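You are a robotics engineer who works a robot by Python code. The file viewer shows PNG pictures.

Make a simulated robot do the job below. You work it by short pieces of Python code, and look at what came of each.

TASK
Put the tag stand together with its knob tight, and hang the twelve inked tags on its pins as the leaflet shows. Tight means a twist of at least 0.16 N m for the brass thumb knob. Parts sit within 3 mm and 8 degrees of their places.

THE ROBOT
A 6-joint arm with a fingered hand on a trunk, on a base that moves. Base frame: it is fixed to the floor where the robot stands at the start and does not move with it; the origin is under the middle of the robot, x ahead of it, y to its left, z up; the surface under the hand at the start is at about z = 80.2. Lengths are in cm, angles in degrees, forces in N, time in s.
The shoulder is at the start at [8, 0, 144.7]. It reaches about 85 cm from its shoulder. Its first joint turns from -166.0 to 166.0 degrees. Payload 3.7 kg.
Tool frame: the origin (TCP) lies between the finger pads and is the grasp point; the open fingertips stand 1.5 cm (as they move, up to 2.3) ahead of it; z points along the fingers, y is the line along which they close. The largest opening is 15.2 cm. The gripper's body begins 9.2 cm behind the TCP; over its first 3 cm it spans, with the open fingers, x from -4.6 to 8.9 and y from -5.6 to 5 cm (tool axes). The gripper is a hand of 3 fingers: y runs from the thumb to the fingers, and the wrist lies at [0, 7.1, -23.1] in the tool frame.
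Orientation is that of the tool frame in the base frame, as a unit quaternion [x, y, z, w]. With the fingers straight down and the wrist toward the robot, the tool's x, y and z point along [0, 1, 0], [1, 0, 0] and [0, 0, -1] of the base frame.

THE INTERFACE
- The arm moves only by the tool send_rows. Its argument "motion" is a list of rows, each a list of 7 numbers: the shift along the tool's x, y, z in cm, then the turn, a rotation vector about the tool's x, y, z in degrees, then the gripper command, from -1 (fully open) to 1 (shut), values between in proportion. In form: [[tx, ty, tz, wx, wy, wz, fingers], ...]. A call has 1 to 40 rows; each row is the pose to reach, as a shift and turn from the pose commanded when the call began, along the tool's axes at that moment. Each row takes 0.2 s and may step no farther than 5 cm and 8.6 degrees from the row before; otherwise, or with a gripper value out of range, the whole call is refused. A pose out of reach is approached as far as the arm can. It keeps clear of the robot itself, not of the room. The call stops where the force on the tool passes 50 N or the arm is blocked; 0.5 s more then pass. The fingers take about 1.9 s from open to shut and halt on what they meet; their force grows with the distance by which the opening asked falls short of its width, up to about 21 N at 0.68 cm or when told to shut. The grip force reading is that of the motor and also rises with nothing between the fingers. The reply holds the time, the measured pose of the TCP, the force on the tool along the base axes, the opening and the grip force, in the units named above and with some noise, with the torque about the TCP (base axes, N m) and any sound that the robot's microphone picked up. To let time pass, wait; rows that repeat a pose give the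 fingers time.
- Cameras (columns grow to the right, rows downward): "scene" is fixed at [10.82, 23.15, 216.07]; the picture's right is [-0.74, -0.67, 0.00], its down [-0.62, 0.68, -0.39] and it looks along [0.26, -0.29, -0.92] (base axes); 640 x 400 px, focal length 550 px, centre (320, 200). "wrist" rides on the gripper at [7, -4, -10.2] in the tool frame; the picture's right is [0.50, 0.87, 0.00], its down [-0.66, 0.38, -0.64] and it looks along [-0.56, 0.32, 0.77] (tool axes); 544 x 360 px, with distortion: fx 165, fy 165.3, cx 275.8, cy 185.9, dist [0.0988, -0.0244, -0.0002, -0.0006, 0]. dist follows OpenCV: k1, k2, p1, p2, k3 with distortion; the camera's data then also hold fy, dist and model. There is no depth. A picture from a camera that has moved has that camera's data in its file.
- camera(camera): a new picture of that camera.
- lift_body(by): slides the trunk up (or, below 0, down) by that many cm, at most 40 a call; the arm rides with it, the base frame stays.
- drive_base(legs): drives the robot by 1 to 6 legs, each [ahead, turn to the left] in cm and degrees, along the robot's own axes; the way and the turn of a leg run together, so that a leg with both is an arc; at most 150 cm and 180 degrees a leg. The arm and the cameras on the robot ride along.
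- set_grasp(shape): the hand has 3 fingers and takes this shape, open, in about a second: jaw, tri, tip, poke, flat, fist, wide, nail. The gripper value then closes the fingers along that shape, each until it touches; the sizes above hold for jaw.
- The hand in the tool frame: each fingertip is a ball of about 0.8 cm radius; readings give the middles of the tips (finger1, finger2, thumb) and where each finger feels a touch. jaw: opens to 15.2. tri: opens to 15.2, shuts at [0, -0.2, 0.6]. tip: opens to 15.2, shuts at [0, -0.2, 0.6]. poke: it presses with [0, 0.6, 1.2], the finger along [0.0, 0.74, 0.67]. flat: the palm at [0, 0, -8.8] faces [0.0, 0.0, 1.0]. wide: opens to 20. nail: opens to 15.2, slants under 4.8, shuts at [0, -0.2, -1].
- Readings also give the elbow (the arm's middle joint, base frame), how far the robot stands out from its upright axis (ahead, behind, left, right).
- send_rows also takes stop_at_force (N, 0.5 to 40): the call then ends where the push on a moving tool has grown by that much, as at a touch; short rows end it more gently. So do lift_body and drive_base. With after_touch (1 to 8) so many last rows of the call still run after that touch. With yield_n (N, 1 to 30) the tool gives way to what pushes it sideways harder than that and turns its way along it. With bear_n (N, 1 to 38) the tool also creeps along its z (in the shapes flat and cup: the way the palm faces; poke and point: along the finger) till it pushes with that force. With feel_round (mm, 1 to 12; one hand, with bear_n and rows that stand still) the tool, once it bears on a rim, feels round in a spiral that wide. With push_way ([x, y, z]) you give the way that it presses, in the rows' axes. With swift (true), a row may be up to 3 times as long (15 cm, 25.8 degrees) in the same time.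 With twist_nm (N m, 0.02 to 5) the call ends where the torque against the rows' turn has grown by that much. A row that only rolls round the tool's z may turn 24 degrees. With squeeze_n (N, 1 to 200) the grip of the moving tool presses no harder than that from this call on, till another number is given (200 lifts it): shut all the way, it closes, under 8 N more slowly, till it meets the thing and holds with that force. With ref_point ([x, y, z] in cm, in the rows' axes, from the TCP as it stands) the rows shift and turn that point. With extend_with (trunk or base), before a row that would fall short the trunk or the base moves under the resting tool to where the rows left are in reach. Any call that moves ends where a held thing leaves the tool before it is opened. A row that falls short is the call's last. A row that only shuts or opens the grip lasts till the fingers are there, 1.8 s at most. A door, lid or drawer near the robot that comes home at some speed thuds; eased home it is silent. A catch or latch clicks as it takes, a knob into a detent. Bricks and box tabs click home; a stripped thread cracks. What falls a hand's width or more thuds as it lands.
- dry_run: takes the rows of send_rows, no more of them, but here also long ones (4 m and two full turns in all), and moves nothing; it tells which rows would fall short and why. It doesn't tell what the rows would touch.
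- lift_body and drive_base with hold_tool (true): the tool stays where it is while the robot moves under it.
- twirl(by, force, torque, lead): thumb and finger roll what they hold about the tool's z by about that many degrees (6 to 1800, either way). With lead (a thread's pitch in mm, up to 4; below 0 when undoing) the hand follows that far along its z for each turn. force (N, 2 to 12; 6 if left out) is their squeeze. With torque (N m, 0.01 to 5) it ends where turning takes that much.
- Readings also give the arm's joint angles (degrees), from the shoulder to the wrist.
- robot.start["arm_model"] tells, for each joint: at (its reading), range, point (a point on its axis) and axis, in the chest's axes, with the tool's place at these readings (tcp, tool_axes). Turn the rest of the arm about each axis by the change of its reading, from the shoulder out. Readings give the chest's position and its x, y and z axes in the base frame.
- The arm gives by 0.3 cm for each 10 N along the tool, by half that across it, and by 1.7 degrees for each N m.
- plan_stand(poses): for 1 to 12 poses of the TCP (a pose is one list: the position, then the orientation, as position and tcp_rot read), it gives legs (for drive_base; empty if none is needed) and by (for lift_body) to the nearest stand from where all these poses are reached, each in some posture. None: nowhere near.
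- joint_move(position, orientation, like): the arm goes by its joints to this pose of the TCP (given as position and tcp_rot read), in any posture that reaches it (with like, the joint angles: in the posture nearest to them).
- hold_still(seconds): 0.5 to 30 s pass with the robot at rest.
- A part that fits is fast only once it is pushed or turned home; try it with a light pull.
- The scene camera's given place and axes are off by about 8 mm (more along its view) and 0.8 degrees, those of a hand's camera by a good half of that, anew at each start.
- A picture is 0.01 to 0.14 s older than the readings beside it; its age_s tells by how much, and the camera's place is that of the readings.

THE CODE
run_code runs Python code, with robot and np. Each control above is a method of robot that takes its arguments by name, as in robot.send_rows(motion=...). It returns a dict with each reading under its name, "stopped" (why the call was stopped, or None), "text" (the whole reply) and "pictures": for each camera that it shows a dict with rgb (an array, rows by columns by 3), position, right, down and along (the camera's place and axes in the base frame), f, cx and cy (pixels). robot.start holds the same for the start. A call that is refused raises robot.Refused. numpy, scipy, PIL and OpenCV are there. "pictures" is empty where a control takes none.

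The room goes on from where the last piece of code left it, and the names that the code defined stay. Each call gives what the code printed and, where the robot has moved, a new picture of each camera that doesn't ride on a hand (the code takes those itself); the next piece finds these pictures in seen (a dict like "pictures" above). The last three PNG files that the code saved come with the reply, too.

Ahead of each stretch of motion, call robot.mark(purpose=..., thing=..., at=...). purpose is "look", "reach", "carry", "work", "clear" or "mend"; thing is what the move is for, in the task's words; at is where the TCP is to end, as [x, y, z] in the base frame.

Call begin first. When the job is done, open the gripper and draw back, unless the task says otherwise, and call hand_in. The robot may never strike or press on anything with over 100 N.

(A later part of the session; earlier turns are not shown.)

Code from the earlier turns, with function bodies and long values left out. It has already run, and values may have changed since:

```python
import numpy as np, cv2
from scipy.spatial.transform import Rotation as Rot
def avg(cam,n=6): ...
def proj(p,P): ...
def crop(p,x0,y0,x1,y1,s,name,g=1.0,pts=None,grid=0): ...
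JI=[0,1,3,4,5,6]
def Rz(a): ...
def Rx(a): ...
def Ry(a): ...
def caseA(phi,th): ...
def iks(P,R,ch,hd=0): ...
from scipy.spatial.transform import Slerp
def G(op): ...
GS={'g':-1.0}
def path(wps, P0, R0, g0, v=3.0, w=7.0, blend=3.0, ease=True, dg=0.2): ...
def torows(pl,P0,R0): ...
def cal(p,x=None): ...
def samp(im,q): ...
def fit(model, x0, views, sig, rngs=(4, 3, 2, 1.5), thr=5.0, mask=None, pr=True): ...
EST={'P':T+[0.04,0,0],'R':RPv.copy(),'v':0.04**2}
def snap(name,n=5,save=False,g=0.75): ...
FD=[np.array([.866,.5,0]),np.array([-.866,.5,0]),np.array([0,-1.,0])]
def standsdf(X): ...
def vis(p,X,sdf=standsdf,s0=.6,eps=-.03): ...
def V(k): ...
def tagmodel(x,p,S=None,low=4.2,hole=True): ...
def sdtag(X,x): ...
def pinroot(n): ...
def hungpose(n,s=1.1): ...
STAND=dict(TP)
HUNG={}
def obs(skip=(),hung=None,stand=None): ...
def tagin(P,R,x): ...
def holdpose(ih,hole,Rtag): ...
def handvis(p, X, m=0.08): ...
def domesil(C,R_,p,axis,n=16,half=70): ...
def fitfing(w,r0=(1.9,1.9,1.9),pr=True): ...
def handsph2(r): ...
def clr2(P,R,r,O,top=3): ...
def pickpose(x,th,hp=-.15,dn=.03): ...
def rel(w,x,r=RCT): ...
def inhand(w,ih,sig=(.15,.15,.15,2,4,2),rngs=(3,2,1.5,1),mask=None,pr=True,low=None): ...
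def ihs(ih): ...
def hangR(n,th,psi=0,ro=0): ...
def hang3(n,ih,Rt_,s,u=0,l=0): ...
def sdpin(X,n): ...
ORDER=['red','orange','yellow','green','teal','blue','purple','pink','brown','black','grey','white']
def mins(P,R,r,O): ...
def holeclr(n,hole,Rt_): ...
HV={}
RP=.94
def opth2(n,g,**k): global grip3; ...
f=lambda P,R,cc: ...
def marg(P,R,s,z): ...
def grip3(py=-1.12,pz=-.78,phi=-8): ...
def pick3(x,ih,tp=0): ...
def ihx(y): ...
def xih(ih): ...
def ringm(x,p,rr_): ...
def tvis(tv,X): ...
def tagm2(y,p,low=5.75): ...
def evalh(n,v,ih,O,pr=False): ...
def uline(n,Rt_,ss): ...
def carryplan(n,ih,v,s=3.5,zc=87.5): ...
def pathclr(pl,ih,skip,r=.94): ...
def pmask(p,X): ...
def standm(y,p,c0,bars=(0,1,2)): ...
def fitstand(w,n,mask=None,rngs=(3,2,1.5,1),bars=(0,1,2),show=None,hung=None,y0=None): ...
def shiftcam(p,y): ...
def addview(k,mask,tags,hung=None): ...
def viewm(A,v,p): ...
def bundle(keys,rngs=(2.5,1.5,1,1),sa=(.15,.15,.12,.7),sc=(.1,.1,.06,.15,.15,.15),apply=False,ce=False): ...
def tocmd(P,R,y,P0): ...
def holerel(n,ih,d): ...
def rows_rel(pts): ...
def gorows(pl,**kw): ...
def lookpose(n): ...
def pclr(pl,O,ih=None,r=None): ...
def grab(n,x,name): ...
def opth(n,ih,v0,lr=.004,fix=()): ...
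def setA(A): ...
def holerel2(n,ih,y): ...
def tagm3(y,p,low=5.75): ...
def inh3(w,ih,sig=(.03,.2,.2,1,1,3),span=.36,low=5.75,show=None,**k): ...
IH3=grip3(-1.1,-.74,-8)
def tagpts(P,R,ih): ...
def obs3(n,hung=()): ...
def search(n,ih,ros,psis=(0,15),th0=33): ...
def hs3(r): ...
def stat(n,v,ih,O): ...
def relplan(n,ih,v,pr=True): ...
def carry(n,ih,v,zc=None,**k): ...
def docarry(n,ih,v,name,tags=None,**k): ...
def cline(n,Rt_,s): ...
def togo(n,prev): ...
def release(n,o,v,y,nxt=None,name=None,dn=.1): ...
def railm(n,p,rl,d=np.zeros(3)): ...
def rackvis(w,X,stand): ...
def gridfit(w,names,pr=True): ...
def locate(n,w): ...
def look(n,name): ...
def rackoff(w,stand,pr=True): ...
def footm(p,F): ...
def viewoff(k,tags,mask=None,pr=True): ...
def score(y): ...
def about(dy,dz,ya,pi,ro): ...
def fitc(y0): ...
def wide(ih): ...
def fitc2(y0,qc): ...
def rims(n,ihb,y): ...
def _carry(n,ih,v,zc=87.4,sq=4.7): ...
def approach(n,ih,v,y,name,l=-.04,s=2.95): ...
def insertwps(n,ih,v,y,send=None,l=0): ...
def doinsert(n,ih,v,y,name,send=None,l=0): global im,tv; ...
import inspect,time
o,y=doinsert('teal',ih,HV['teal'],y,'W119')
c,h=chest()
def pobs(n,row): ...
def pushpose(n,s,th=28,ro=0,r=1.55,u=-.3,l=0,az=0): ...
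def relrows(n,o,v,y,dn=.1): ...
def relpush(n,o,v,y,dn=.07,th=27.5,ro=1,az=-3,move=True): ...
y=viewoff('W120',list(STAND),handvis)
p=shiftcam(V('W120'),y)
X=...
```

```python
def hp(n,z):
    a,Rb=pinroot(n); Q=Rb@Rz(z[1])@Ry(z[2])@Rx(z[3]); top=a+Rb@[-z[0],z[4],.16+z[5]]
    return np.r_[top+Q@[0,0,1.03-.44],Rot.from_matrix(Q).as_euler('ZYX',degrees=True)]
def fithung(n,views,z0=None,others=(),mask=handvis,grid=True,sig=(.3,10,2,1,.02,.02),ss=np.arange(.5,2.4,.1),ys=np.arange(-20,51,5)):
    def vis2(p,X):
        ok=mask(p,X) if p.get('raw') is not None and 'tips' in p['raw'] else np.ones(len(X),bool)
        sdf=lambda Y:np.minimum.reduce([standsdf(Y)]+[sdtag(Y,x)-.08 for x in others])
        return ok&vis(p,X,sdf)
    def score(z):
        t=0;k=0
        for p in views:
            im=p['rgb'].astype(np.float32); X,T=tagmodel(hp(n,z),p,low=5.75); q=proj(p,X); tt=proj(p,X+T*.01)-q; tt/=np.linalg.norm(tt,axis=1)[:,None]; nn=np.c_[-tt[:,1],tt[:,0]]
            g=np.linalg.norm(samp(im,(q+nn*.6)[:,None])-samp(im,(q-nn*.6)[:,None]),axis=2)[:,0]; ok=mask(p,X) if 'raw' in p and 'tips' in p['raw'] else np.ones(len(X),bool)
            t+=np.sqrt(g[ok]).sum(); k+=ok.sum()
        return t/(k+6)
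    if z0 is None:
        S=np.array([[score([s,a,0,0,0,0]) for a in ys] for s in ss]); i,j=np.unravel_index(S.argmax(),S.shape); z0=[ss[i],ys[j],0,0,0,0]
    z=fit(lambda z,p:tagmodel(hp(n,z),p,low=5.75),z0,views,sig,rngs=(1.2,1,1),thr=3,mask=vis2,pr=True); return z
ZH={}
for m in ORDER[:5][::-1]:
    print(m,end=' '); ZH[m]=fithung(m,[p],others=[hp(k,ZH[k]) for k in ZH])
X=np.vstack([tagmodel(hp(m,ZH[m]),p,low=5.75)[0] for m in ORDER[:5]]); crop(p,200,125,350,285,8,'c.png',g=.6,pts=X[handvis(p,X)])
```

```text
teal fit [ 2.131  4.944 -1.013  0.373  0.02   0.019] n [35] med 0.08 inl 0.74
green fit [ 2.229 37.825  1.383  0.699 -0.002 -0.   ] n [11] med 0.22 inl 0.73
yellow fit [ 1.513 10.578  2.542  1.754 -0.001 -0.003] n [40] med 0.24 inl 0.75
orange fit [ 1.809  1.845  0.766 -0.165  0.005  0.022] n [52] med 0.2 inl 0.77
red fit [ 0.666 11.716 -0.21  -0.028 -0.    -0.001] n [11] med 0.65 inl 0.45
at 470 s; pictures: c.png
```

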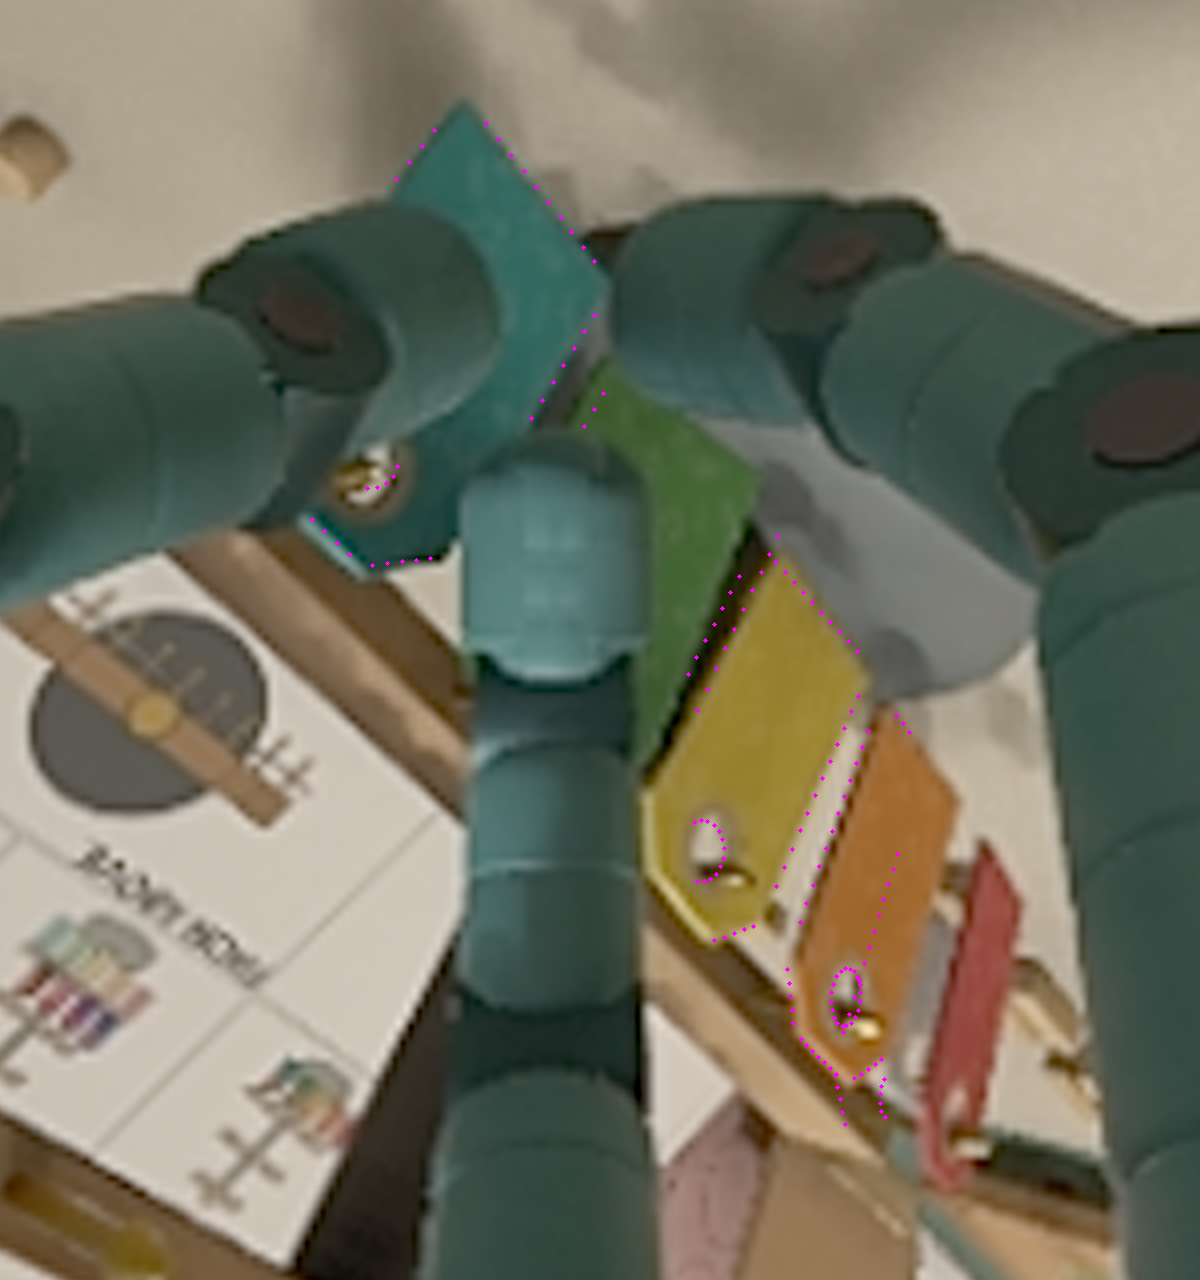

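```python
def pushwps(n,y,P0,th=28,ro=1,az=-1,s=1.05,u=-.15,sb=3.2):
    f=lambda s,az:(*tocmd(*pushpose(n,s,th,ro,u=u,az=az),y,P0),None)
    return f(s,az),f(sb,az)
P0=EST['P'].copy(); a1,a2=pushwps('teal',y,P0,27.5,1,-1.5); a2=(*tocmd(*pushpose('teal',3.1,27.5,1,u=-.15,az=-3),y,P0),None)
b=(*tocmd(*pushpose('green',3.45,30,0,u=-.15,az=-1),y,P0),None)
pl=path([a1],P0,EST['R'],GS['g'],[.4],7,1.5,True,.2); pl+=[pl[-1]]
pl2=path([a2,b],pl[-1][0],pl[-1][1],GS['g'],[.8,1.3],7,1,True,.2)
print(len(pl),len(pl2)); O=obs(); O.pop('teal'); pclr([(P+y[:3],R,g) for P,R,g in pl+pl2],O); print(robot.dry_run(motion=torows(pl+pl2,P0,EST['R']))['text'])
```

```text
9 7
hand 1.18:pins/f2 0.96:pins/f2 0.74:pins/f2 0.58:pins/f2 0.48:pins/f2 0.42:pins/f2 0.32:pins/f2 0.31:pins/thumb 0.31:pins/thumb 0.42:pins/f2 0.61:pins/f2 1.05:pins/thumb 0.83:pins/thumb 0.84:green/f2 0.56:green/f2 0.63:green/f2
ik ok True q5 [-42, -42, -41, -40, -40, -42, -43, -45] q3 [71, 70, 69, 67, 67, 70, 75, 81]
every row is in reach
fingertips at the last pose, as now bent (base frame): [[33.4, -25.5, 88.6], [35.6, -24.6, 89.7], [35.1, -27.2, 89.7]]
at 470 s; pictures: scene
```

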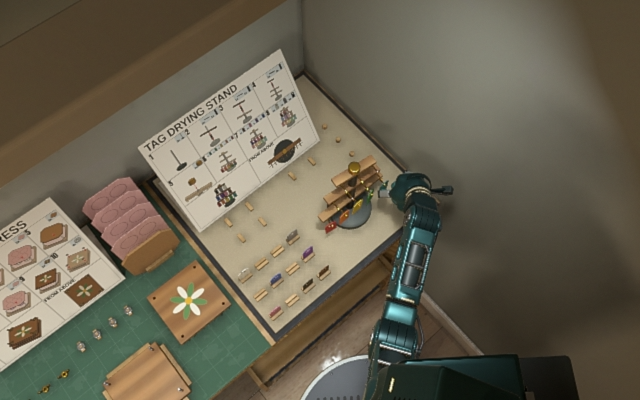

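```python
robot.mark(purpose='work',thing='teal tag',at=[float(t) for t in a1[0]])
r=gorows(pl,stop_at_force=2.5)
w=snap('W121',5); y1=viewoff('W121',list(STAND),handvis); p=shiftcam(V('W121'),y1)
X=np.vstack([tagmodel(hp('teal',[1.05,0,0,0,0,0]),p,low=5.75)[0]]+[[pinroot(m)[0]-pinroot(m)[1][:,0]*s for s in(0,1,1.95,2.5)] for m in ORDER[:9]])
crop(p,210,125,350,265,8,'c.png',g=.6,pts=X); crop(cal(avg('scene',2)),305,150,395,245,12,'s.png',g=.7)
```

```text
stopped None | P [ 36.11 -30.53  89.88] inn [0.05 0.09 0.1 ] [-0.13 -0.16 -0.44] F [0.4, 0.0, -0.9] M [-0.02, 0.0, -0.03] op 1.45 gf 0.1 q [107, 30, 68, 14, -41, -168] chest [-3.66, 14.28, 136.02]
   fingertips: [[1.28, 0.76, 0.61], [-1.3, 0.8, 0.6], [0.0, -1.5, 0.68]]
W121 true-EST [-0.07 -0.02  0.06  0.03 -0.04 -0.05] n 45 med 0.3 sd [0.04 0.03 0.02]
at 472 s; pictures: scene, c.png, s.png
```

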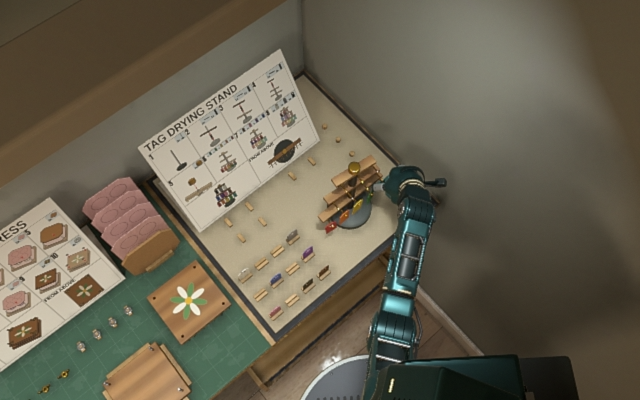

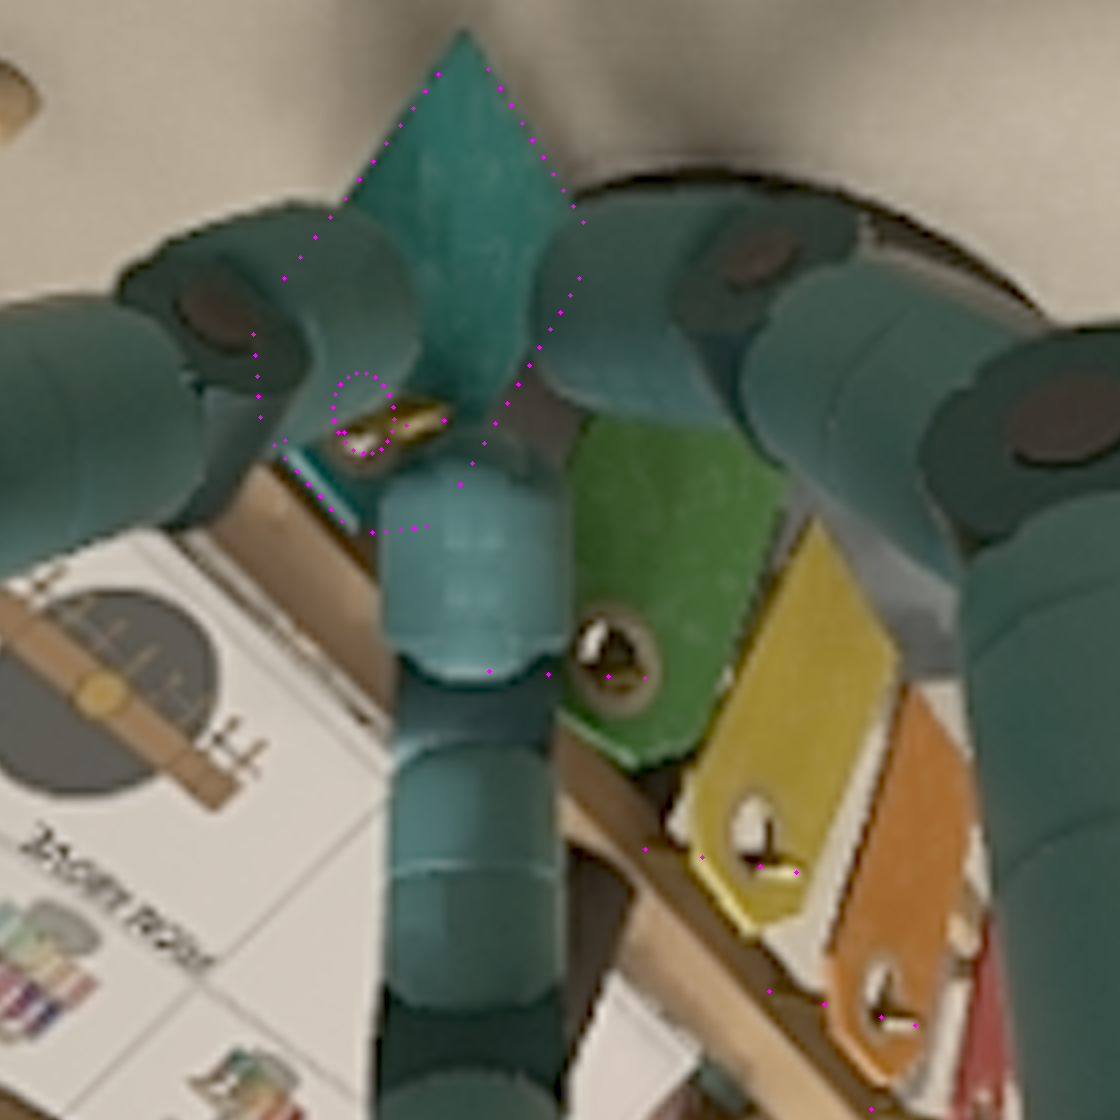

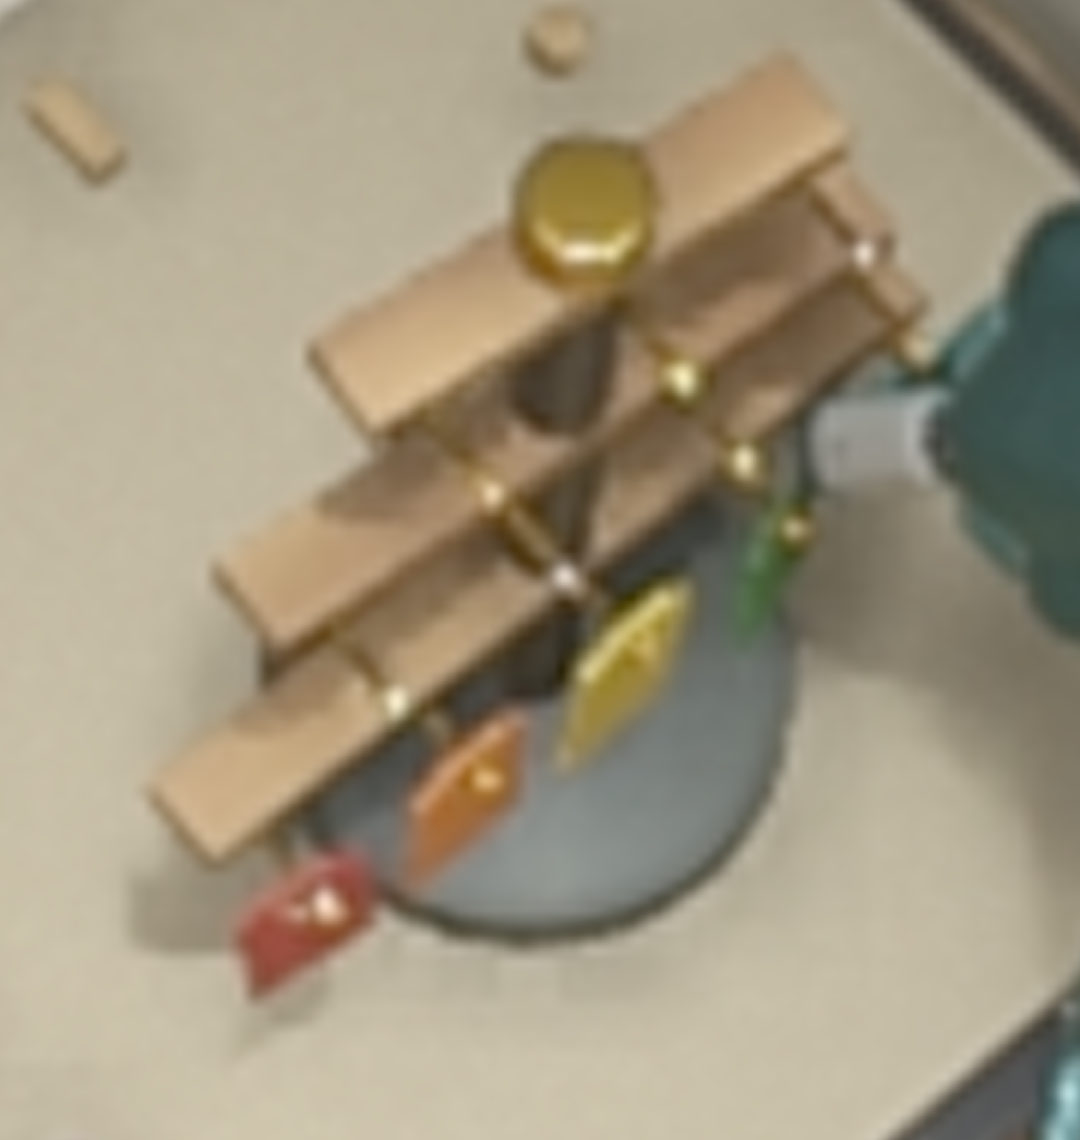

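```python
def pushnext(prev,n,y,th=30,ro=0,sb=3.15,s=1.08,move=True,azb=0):
    P0,R0=EST['P'].copy(),EST['R'].copy(); f=lambda n,s:(*tocmd(*pushpose(n,s,th,ro,u=-.15,az=-.5),y,P0),None)
    HUNG[prev]=hungpose(prev,1.1); Rb=pinroot(n)[1]
    wps=[(P0-Rb[:,0]*2.1,Rb@Rz(azb)@Rb.T@R0,None),f(n,sb+.15),f(n,2.3),f(n,s)]
    pl=path(wps,P0,R0,GS['g'],[.9,1.5,.6,.4],7,1.2,True,.2)
    O=obs(); O.pop(prev); O.pop(n); m=pclr([(P+y[:3],R,g) for P,R,g in pl],O); t=robot.dry_run(motion=torows(pl,P0,R0))['text']
    if m<.12 or 'every row is in reach' not in t or not move: print('NOT MOVED',t); return False
    robot.mark(purpose='work',thing=n+' tag',at=[float(t) for t in pl[-1][0]]); gorows(pl); HUNG[n]=hungpose(n,1.1); return True
def pushchk(n,name,show=None):
    w=snap(name,5); y=viewoff(name,list(STAND),handvis); p=shiftcam(V(name),y)
    z=fithung(n,[p],z0=[1.08,0,0,0,0,0],others=[HUNG[m] for m in HUNG if m!=n]); print(n,'s, yaw, tilt',np.round(z[:3],2))
    if show: crop(p,210,125,350,265,8,show,g=.6,pts=np.vstack([tagmodel(hp(n,z),p,low=5.75)[0]]+[[pinroot(m)[0]-pinroot(m)[1][:,0]*s for s in(0,1,1.95,2.5)] for m in ORDER]))
    return y
y=y1
if pushnext('teal','green',y,sb=3.4,azb=-1.5):
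    y=pushchk('green','W122','c.png')
```

```text
hand 0.39:pins/f2 0.59:pins/f2 1.04:pins/thumb 0.90:pins/thumb 0.94:pins/f2 1.28:pins/f2 1.11:pins/f2 0.74:pins/f2 0.55:pins/f2 0.47:pins/f2 0.36:pins/f2 0.31:pins/f2
ik ok True q5 [-41, -42, -44, -44, -44, -43] q3 [67, 72, 78, 81, 79, 78]
stopped None | P [ 36.76 -26.22  89.75] inn [ 0.05 -0.03 -0.02] [ 0.22 -0.   -0.26] F [-0.2, -0.5, -0.6] M [-0.01, -0.03, 0.01] op 1.45 gf 0.1 q [105, 24, 78, 14, -43, -166] chest [-3.66, 14.27, 136.02]
   fingertips: [[1.28, 0.76, 0.61], [-1.3, 0.8, 0.6], [0.0, -1.5, 0.68]]
W122 true-EST [-0.03  0.07  0.08 -0.1  -0.02 -0.03] n 82 med 0.35 sd [0.03 0.02 0.02]
fit [ 0.938  2.41   0.763 -1.045 -0.016 -0.015] n [33] med 0.15 inl 0.85
green s, yaw, tilt [0.94 2.41 0.76]
at 475 s; pictures: scene, c.png
```

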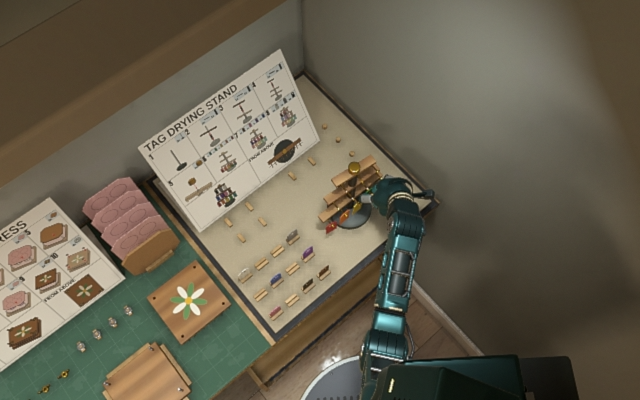

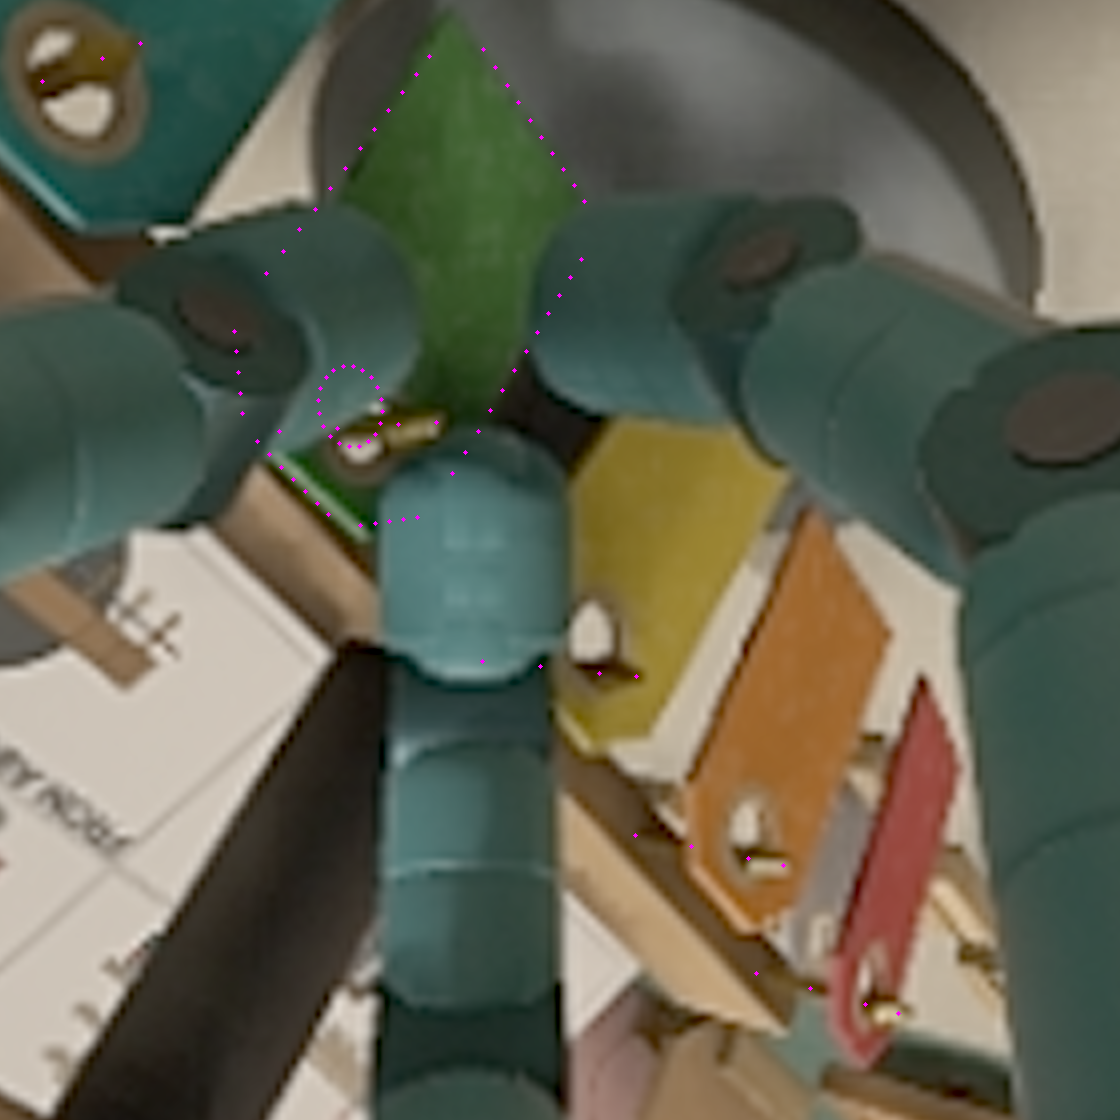

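```python
for i,(a_,b_) in enumerate([('green','yellow'),('yellow','orange'),('orange','red')]):
    if not pushnext(a_,b_,y,s=1.15): break
    y=pushchk(b_,'W%d'%(123+i),'c.png')
crop(cal(avg('scene',2)),305,150,395,245,12,'s.png',g=.7)
```

```text
hand 0.35:pins/thumb 0.60:pins/thumb 0.91:pins/thumb 0.78:pins/thumb 0.82:pins/f2 1.12:pins/f2 0.83:pins/f2 0.58:pins/f2 0.48:pins/f2 0.39:pins/f2 0.33:pins/f2
ik ok True q5 [-43, -45, -46, -47, -46, -46] q3 [78, 82, 88, 89, 88, 87]
stopped None | P [ 37.3  -21.9   89.86] inn [-0.01  0.12  0.26] [0.15 0.12 0.23] F [-0.4, 0.0, -0.3] M [-0.02, -0.02, -0.01] op 1.45 gf 0.1 q [102, 18, 88, 9, -47, -160] chest [-3.67, 14.29, 136.02]
   fingertips: [[1.28, 0.76, 0.61], [-1.3, 0.8, 0.6], [0.0, -1.5, 0.68]]
W123 true-EST [-0.04  0.04  0.12 -0.1   0.02 -0.14] n 120 med 0.31 sd [0.02 0.01 0.01]
fit [ 1.139 -5.426 -0.961  1.059 -0.019 -0.021] n [36] med 0.13 inl 0.75
yellow s, yaw, tilt [ 1.14 -5.43 -0.96]
hand 0.44:pins/thumb 0.71:pins/thumb 1.03:pins/thumb 0.88:pins/thumb 0.86:pins/f2 1.13:pins/f2 0.84:pins/f2 0.59:pins/f2 0.48:pins/thumb 0.33:red/f2 0.27:red/f2
ik ok True q5 [-46, -47, -48, -48, -48, -47] q3 [88, 91, 96, 97, 96, 95]
stopped None | P [ 37.99 -17.57  89.68] inn [ 0.01  0.03 -0.08] [0.16 0.14 0.08] F [-0.6, -1.3, -0.3] M [0.04, 0.02, 0.03] op 1.45 gf 0.1 q [97, 12, 95, 4, -48, -154] chest [-3.65, 14.27, 136.02]
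   fingertips: [[1.28, 0.76, 0.61], [-1.3, 0.8, 0.6], [0.0, -1.5, 0.68]]
W124 true-EST [-0.08  0.01 -0.04 -0.04 -0.02 -0.02] n 157 med 0.28 sd [0.01 0.01 0.01]
fit [ 1.2   -3.014 -1.415 -1.535 -0.012 -0.005] n [32] med 0.2 inl 0.81
orange s, yaw, tilt [ 1.2  -3.01 -1.41]
hand 0.47:pins/f2 0.68:pins/f2 1.11:pins/thumb 0.91:pins/thumb 0.88:pins/f2 1.00:pins/f2 1.07:pins/f2 0.73:pins/f2 0.55:pins/f2 0.47:pins/f2 0.38:pins/f2 0.33:pins/f2
ik ok True q5 [-47, -48, -49, -50, -49, -49] q3 [95, 98, 102, 104, 103, 101]
stopped None | P [ 38.7  -13.23  89.88] inn [-0.01 -0.04  0.04] [0.16 0.09 0.22] F [0.0, -0.6, 0.0] M [0.0, -0.01, 0.03] op 1.45 gf 0.0 q [92, 8, 102, -2, -50, -147] chest [-3.66, 14.27, 136.02]
   fingertips: [[1.28, 0.76, 0.61], [-1.3, 0.8, 0.6], [0.0, -1.5, 0.68]]
W125 true-EST [-0.   -0.04  0.03 -0.01 -0.    0.17] n 175 med 0.22 sd [0.01 0.01 0.01]
fit [ 1.021 -1.459  0.451 -1.332 -0.006 -0.01 ] n [36] med 0.13 inl 0.92
red s, yaw, tilt [ 1.02 -1.46  0.45]
at 483 s; pictures: scene, c.png, s.png
```

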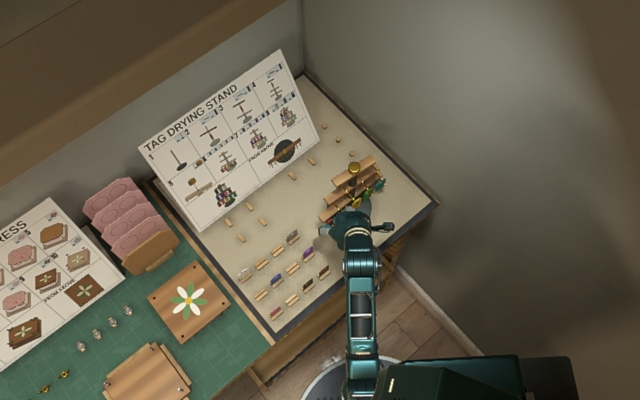

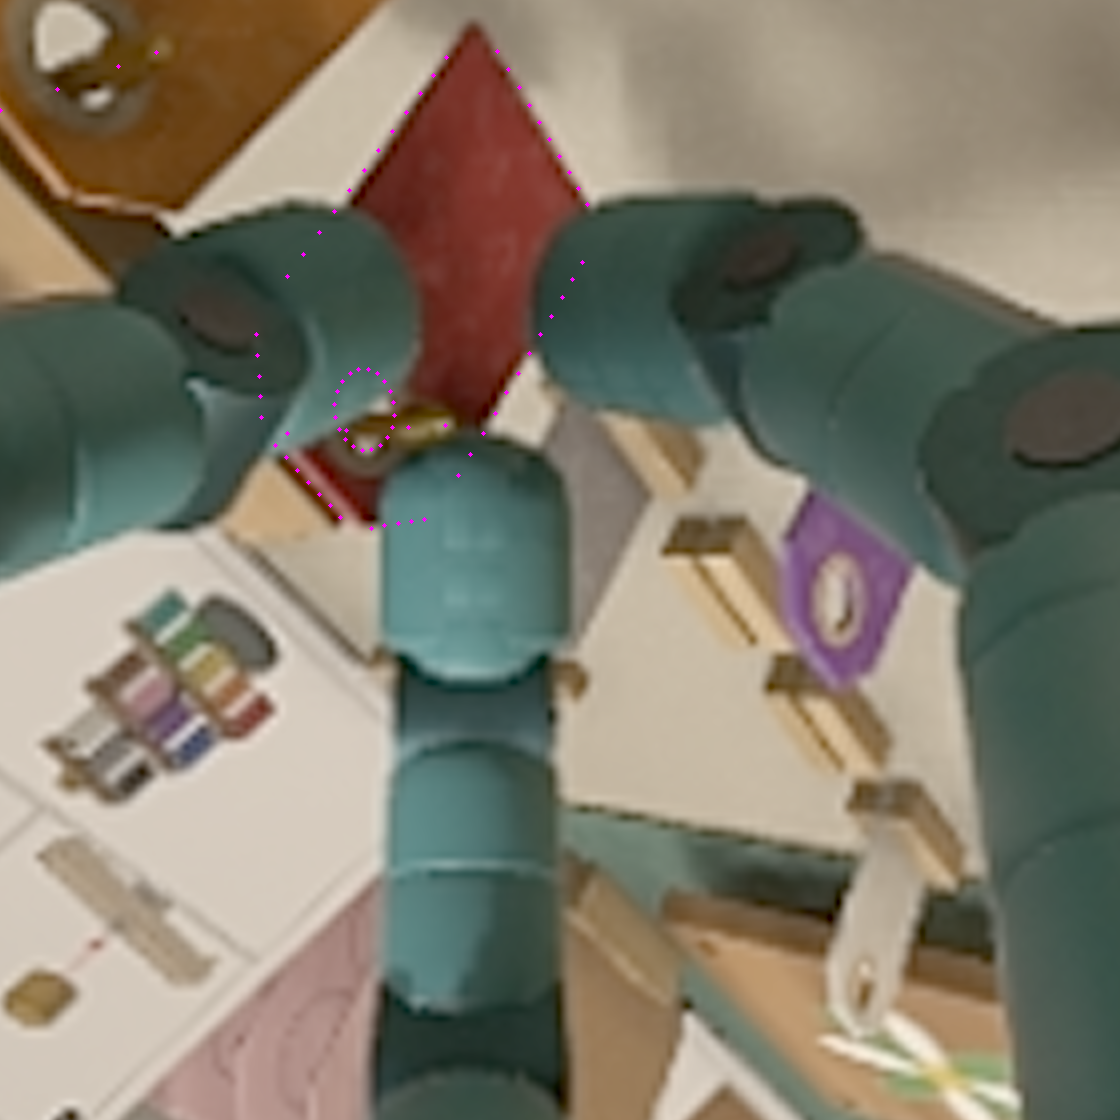

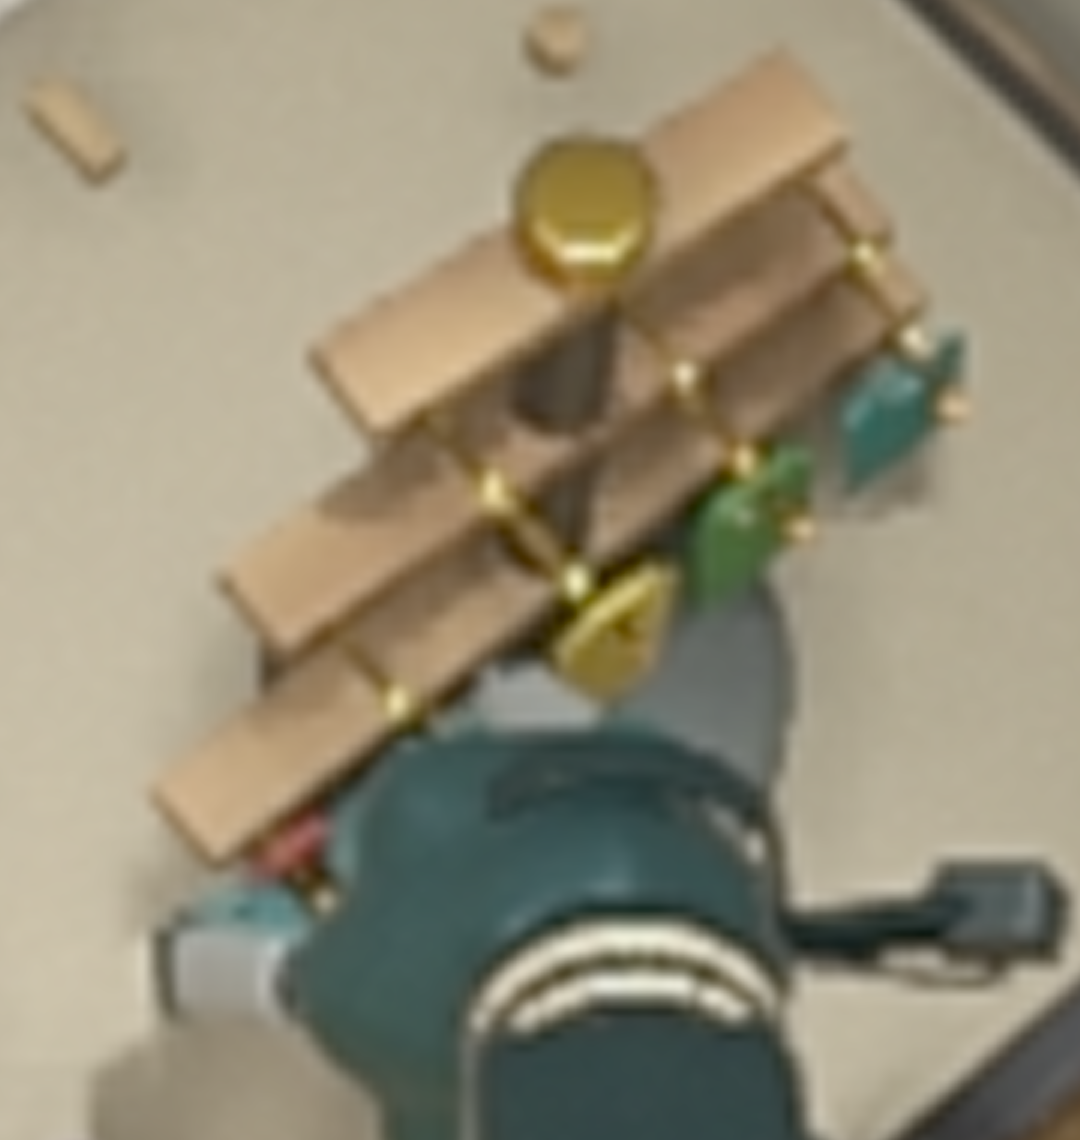

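```python
time.sleep(2.3)
w=snap('W126',5,True); p=shiftcam(V('W126'),y); S=cal(avg('scene',3)); 
X=np.vstack([tagmodel(hp(m,[1.1,0,0,0,0,0]),S,low=5.75)[0] for m in ORDER[:5]])
crop(S,330,185,395,240,18,'s.png',g=.7,pts=X)
X=np.vstack([tagmodel(hp(m,[1.1,0,0,0,0,0]),p,low=5.75)[0] for m in ORDER[:5]])
crop(p,60,0,320,210,5,'c.png',g=.6,pts=X)
```

```text
at 483 s; pictures: W126.png, s.png, c.png
```

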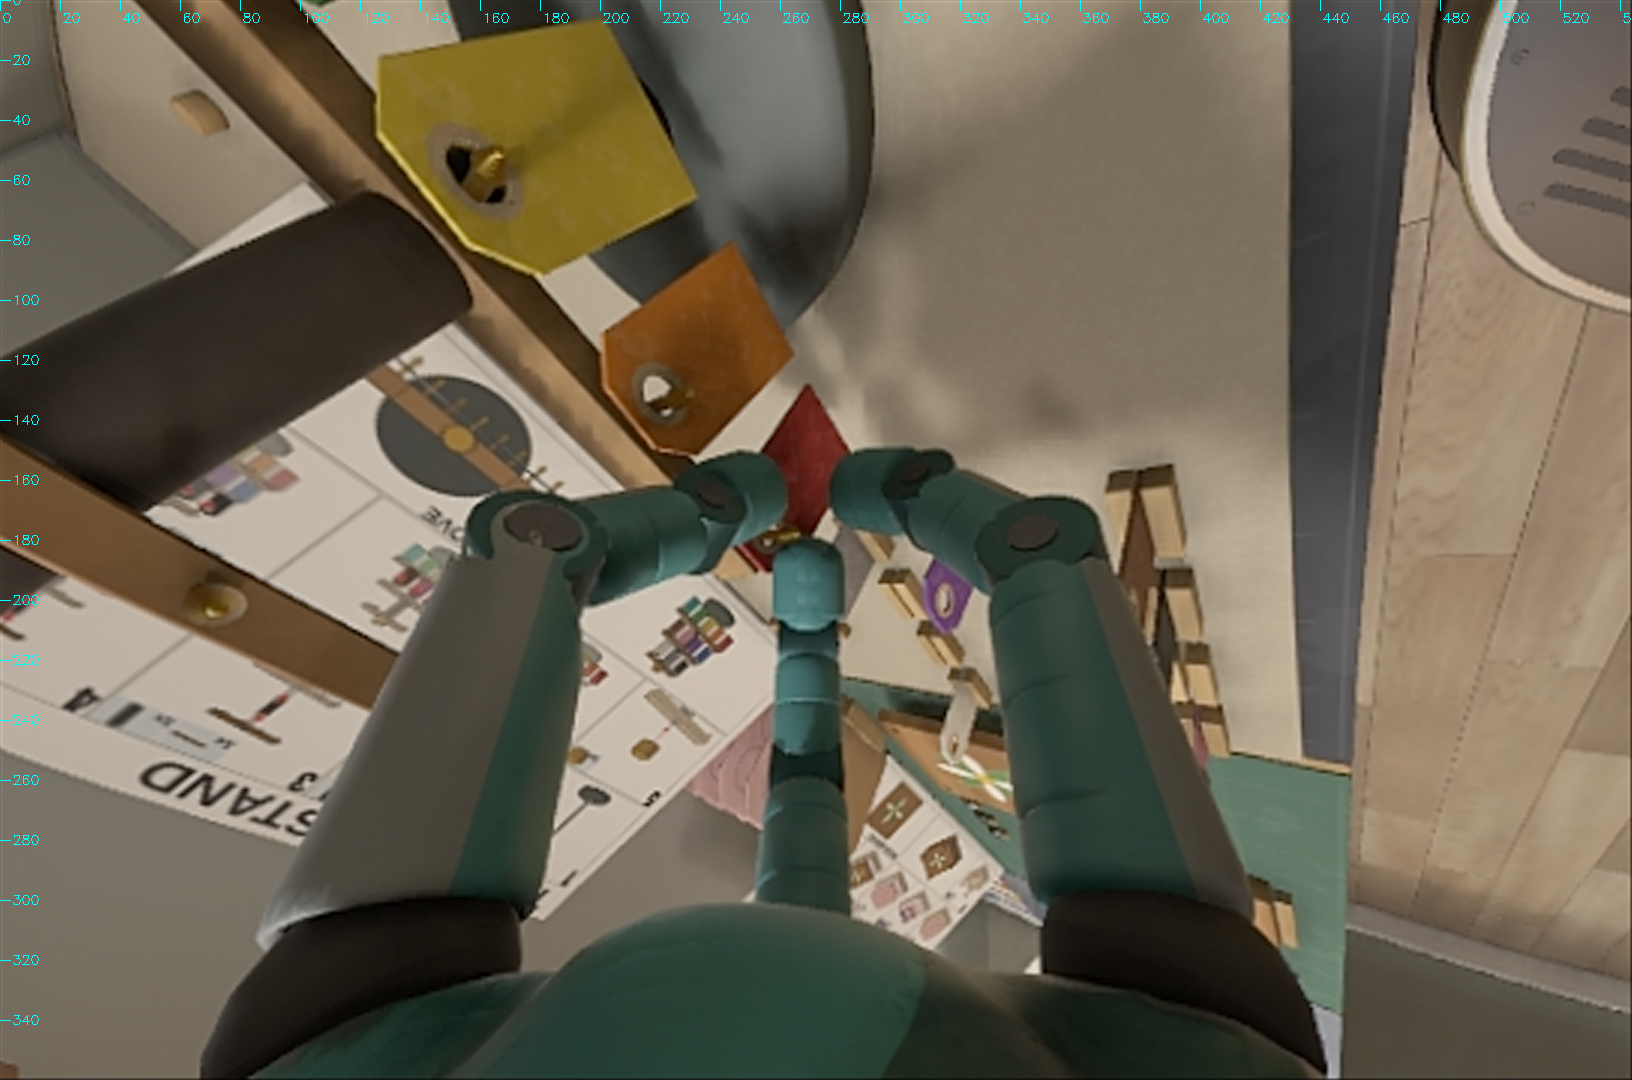

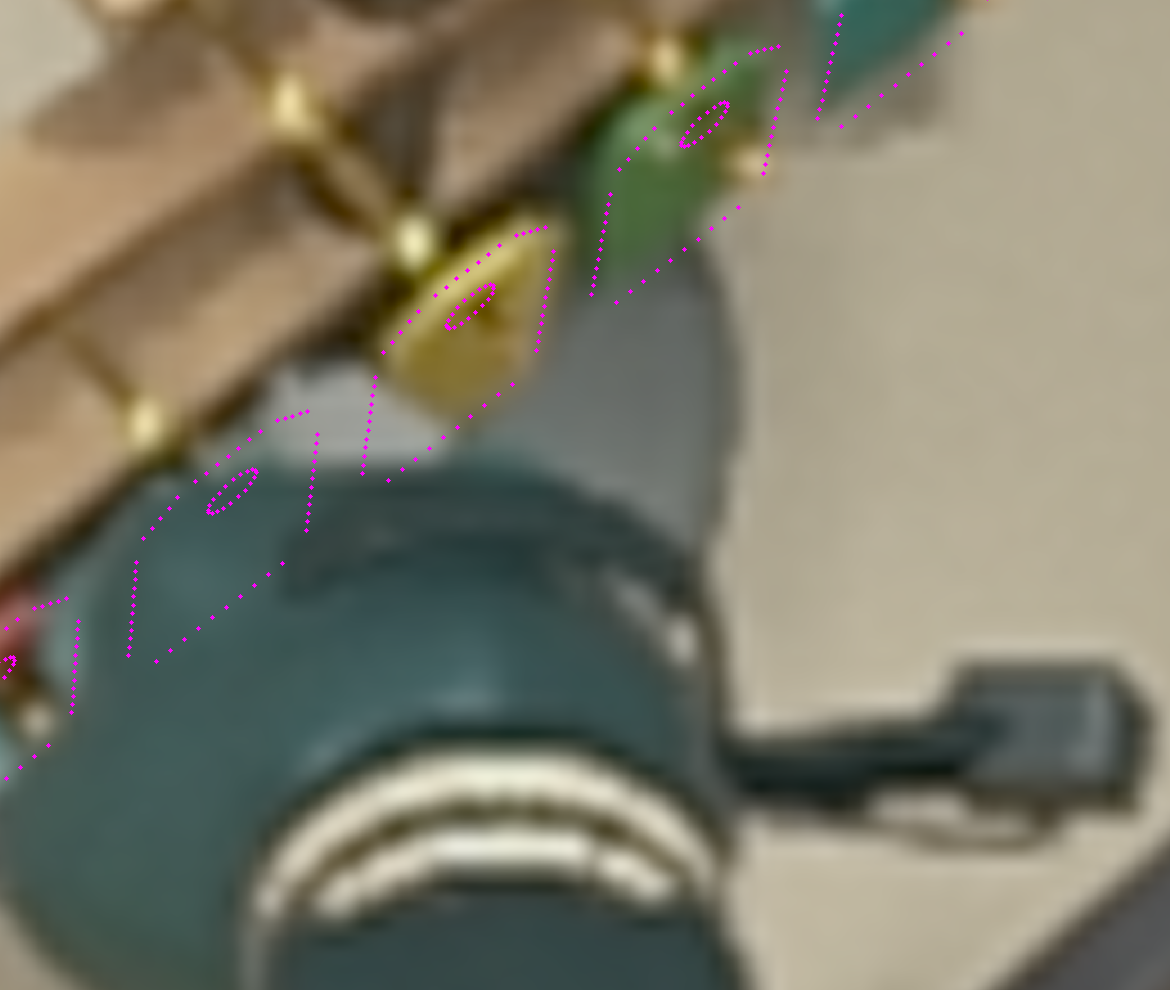

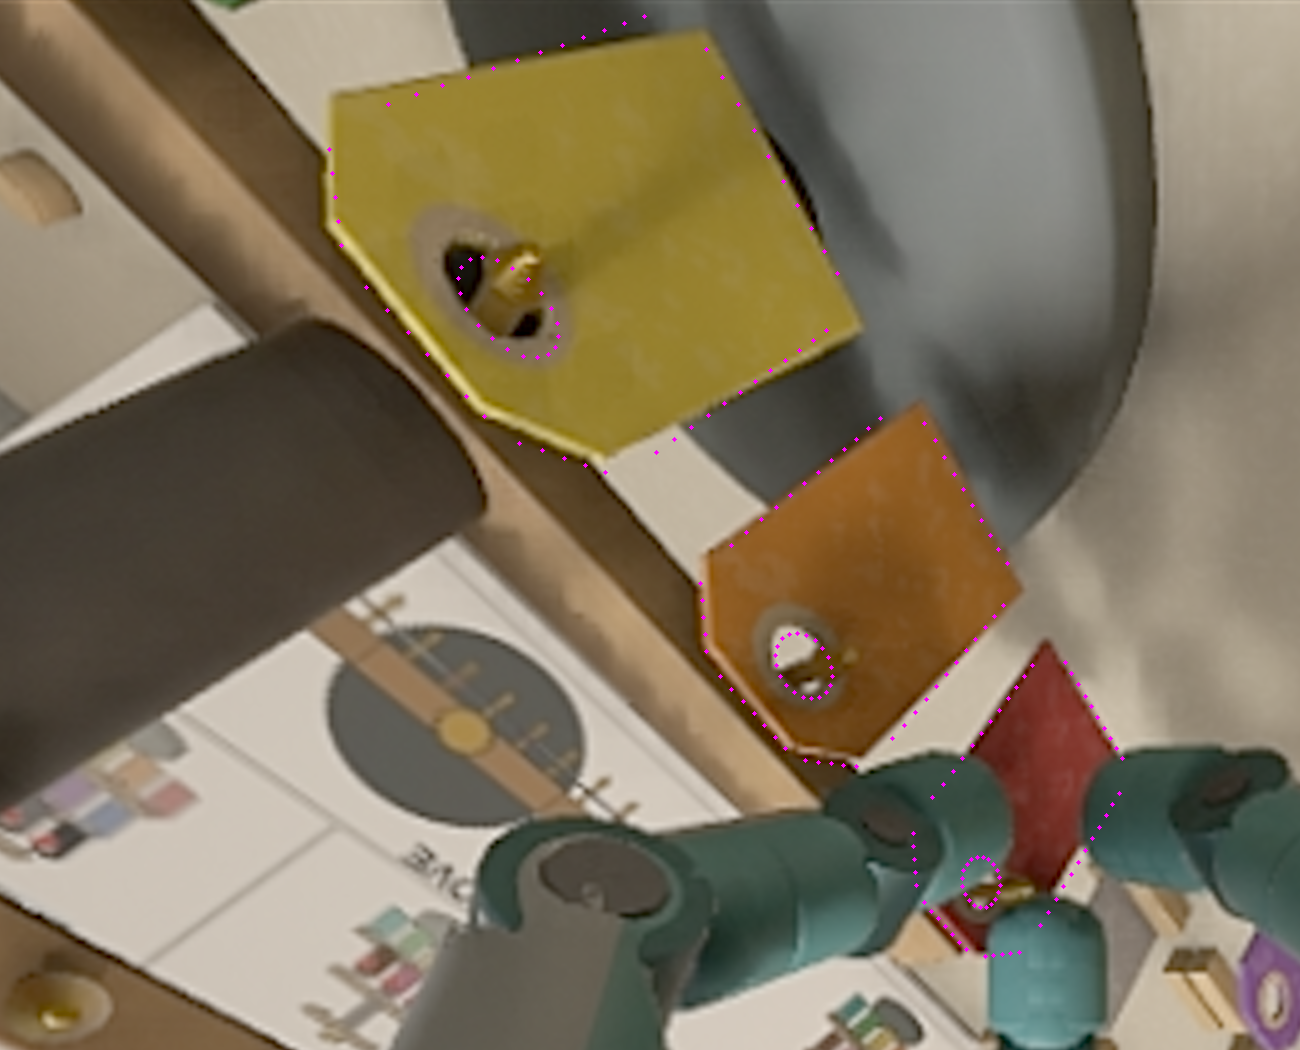

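```python
for m in['yellow','orange']:
    print(m,end=' '); ZH[m]=fithung(m,[p],z0=[1.1,0,0,0,0,0],others=[HUNG[k] for k in HUNG if k!=m],sig=(.3,10,3,5,.15,.1))
def tonext(prev,nxt,name,move=True):
    wps,vv=togo(nxt,prev); P0,R0=EST['P'].copy(),EST['R'].copy()
    p2=path(wps,P0,R0,GS['g'],vv,7,2,True,.2); O=obs(); O.pop(prev,None); m=pclr([(P+y[:3],R,g) for P,R,g in p2],O)
    t=robot.dry_run(motion=torows(p2,P0,R0))['text']
    if m<.1 or 'every row is in reach' not in t or not move: print('NOT MOVED',t); return
    robot.mark(purpose='reach',thing=nxt+' tag',at=[float(t) for t in pick3(STAND[nxt],IH3)[0]])
    gorows(p2); xn=look(nxt,name); crop(cal(avg('scene',2)),305,150,395,245,12,'s.png',g=.7); return xn
xn=tonext('red','blue','W127')
```

```text
yellow fit [ 1.007 -0.177  0.78   5.143 -0.228 -0.106] n [67] med 0.1 inl 0.81
orange fit [ 0.97  -0.361  1.396  2.776 -0.108 -0.133] n [63] med 0.09 inl 0.87
hand 0.33:pins/f2 0.49:pins/f2 1.05:pins/thumb 1.63:pins/thumb 3.33:pins/thumb 3.48:brown/f1 3.67:brown/f1 3.90:black/f1 3.50:blue/f2 2.50:blue/f2 1.71:blue/f1 1.10:blue/f1 0.90:blue/f1
ik ok True q5 [-50, -51, -62, -81, -98, -103, -101] q3 [102, 105, 114, 113, 100, 90, 88]
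stopped None | P [41.77  4.06 88.52] inn [ 0.05  0.14 -0.22] [-0.12 -0.1   0.22] F [0.1, -0.6, 0.0] M [-0.02, -0.01, -0.01] op 1.46 gf 0.0 q [53, 20, 89, -49, -102, -104] chest [-3.65, 14.28, 136.02]
   fingertips: [[1.42, 0.84, 0.59], [-1.3, 0.8, 0.6], [0.0, -1.5, 0.68]]
rack true-EST [-0.05 -0.05  0.06 -0.16 -0.09  0.08] n 342 med 0.27
by rack [41.93  5.09 86.79]
fit [41.962  5.101 86.794 -7.766  0.067  0.162] n [21] med 0.12 inl 0.95
at 486 s; pictures: scene, W127.png, s.png
```

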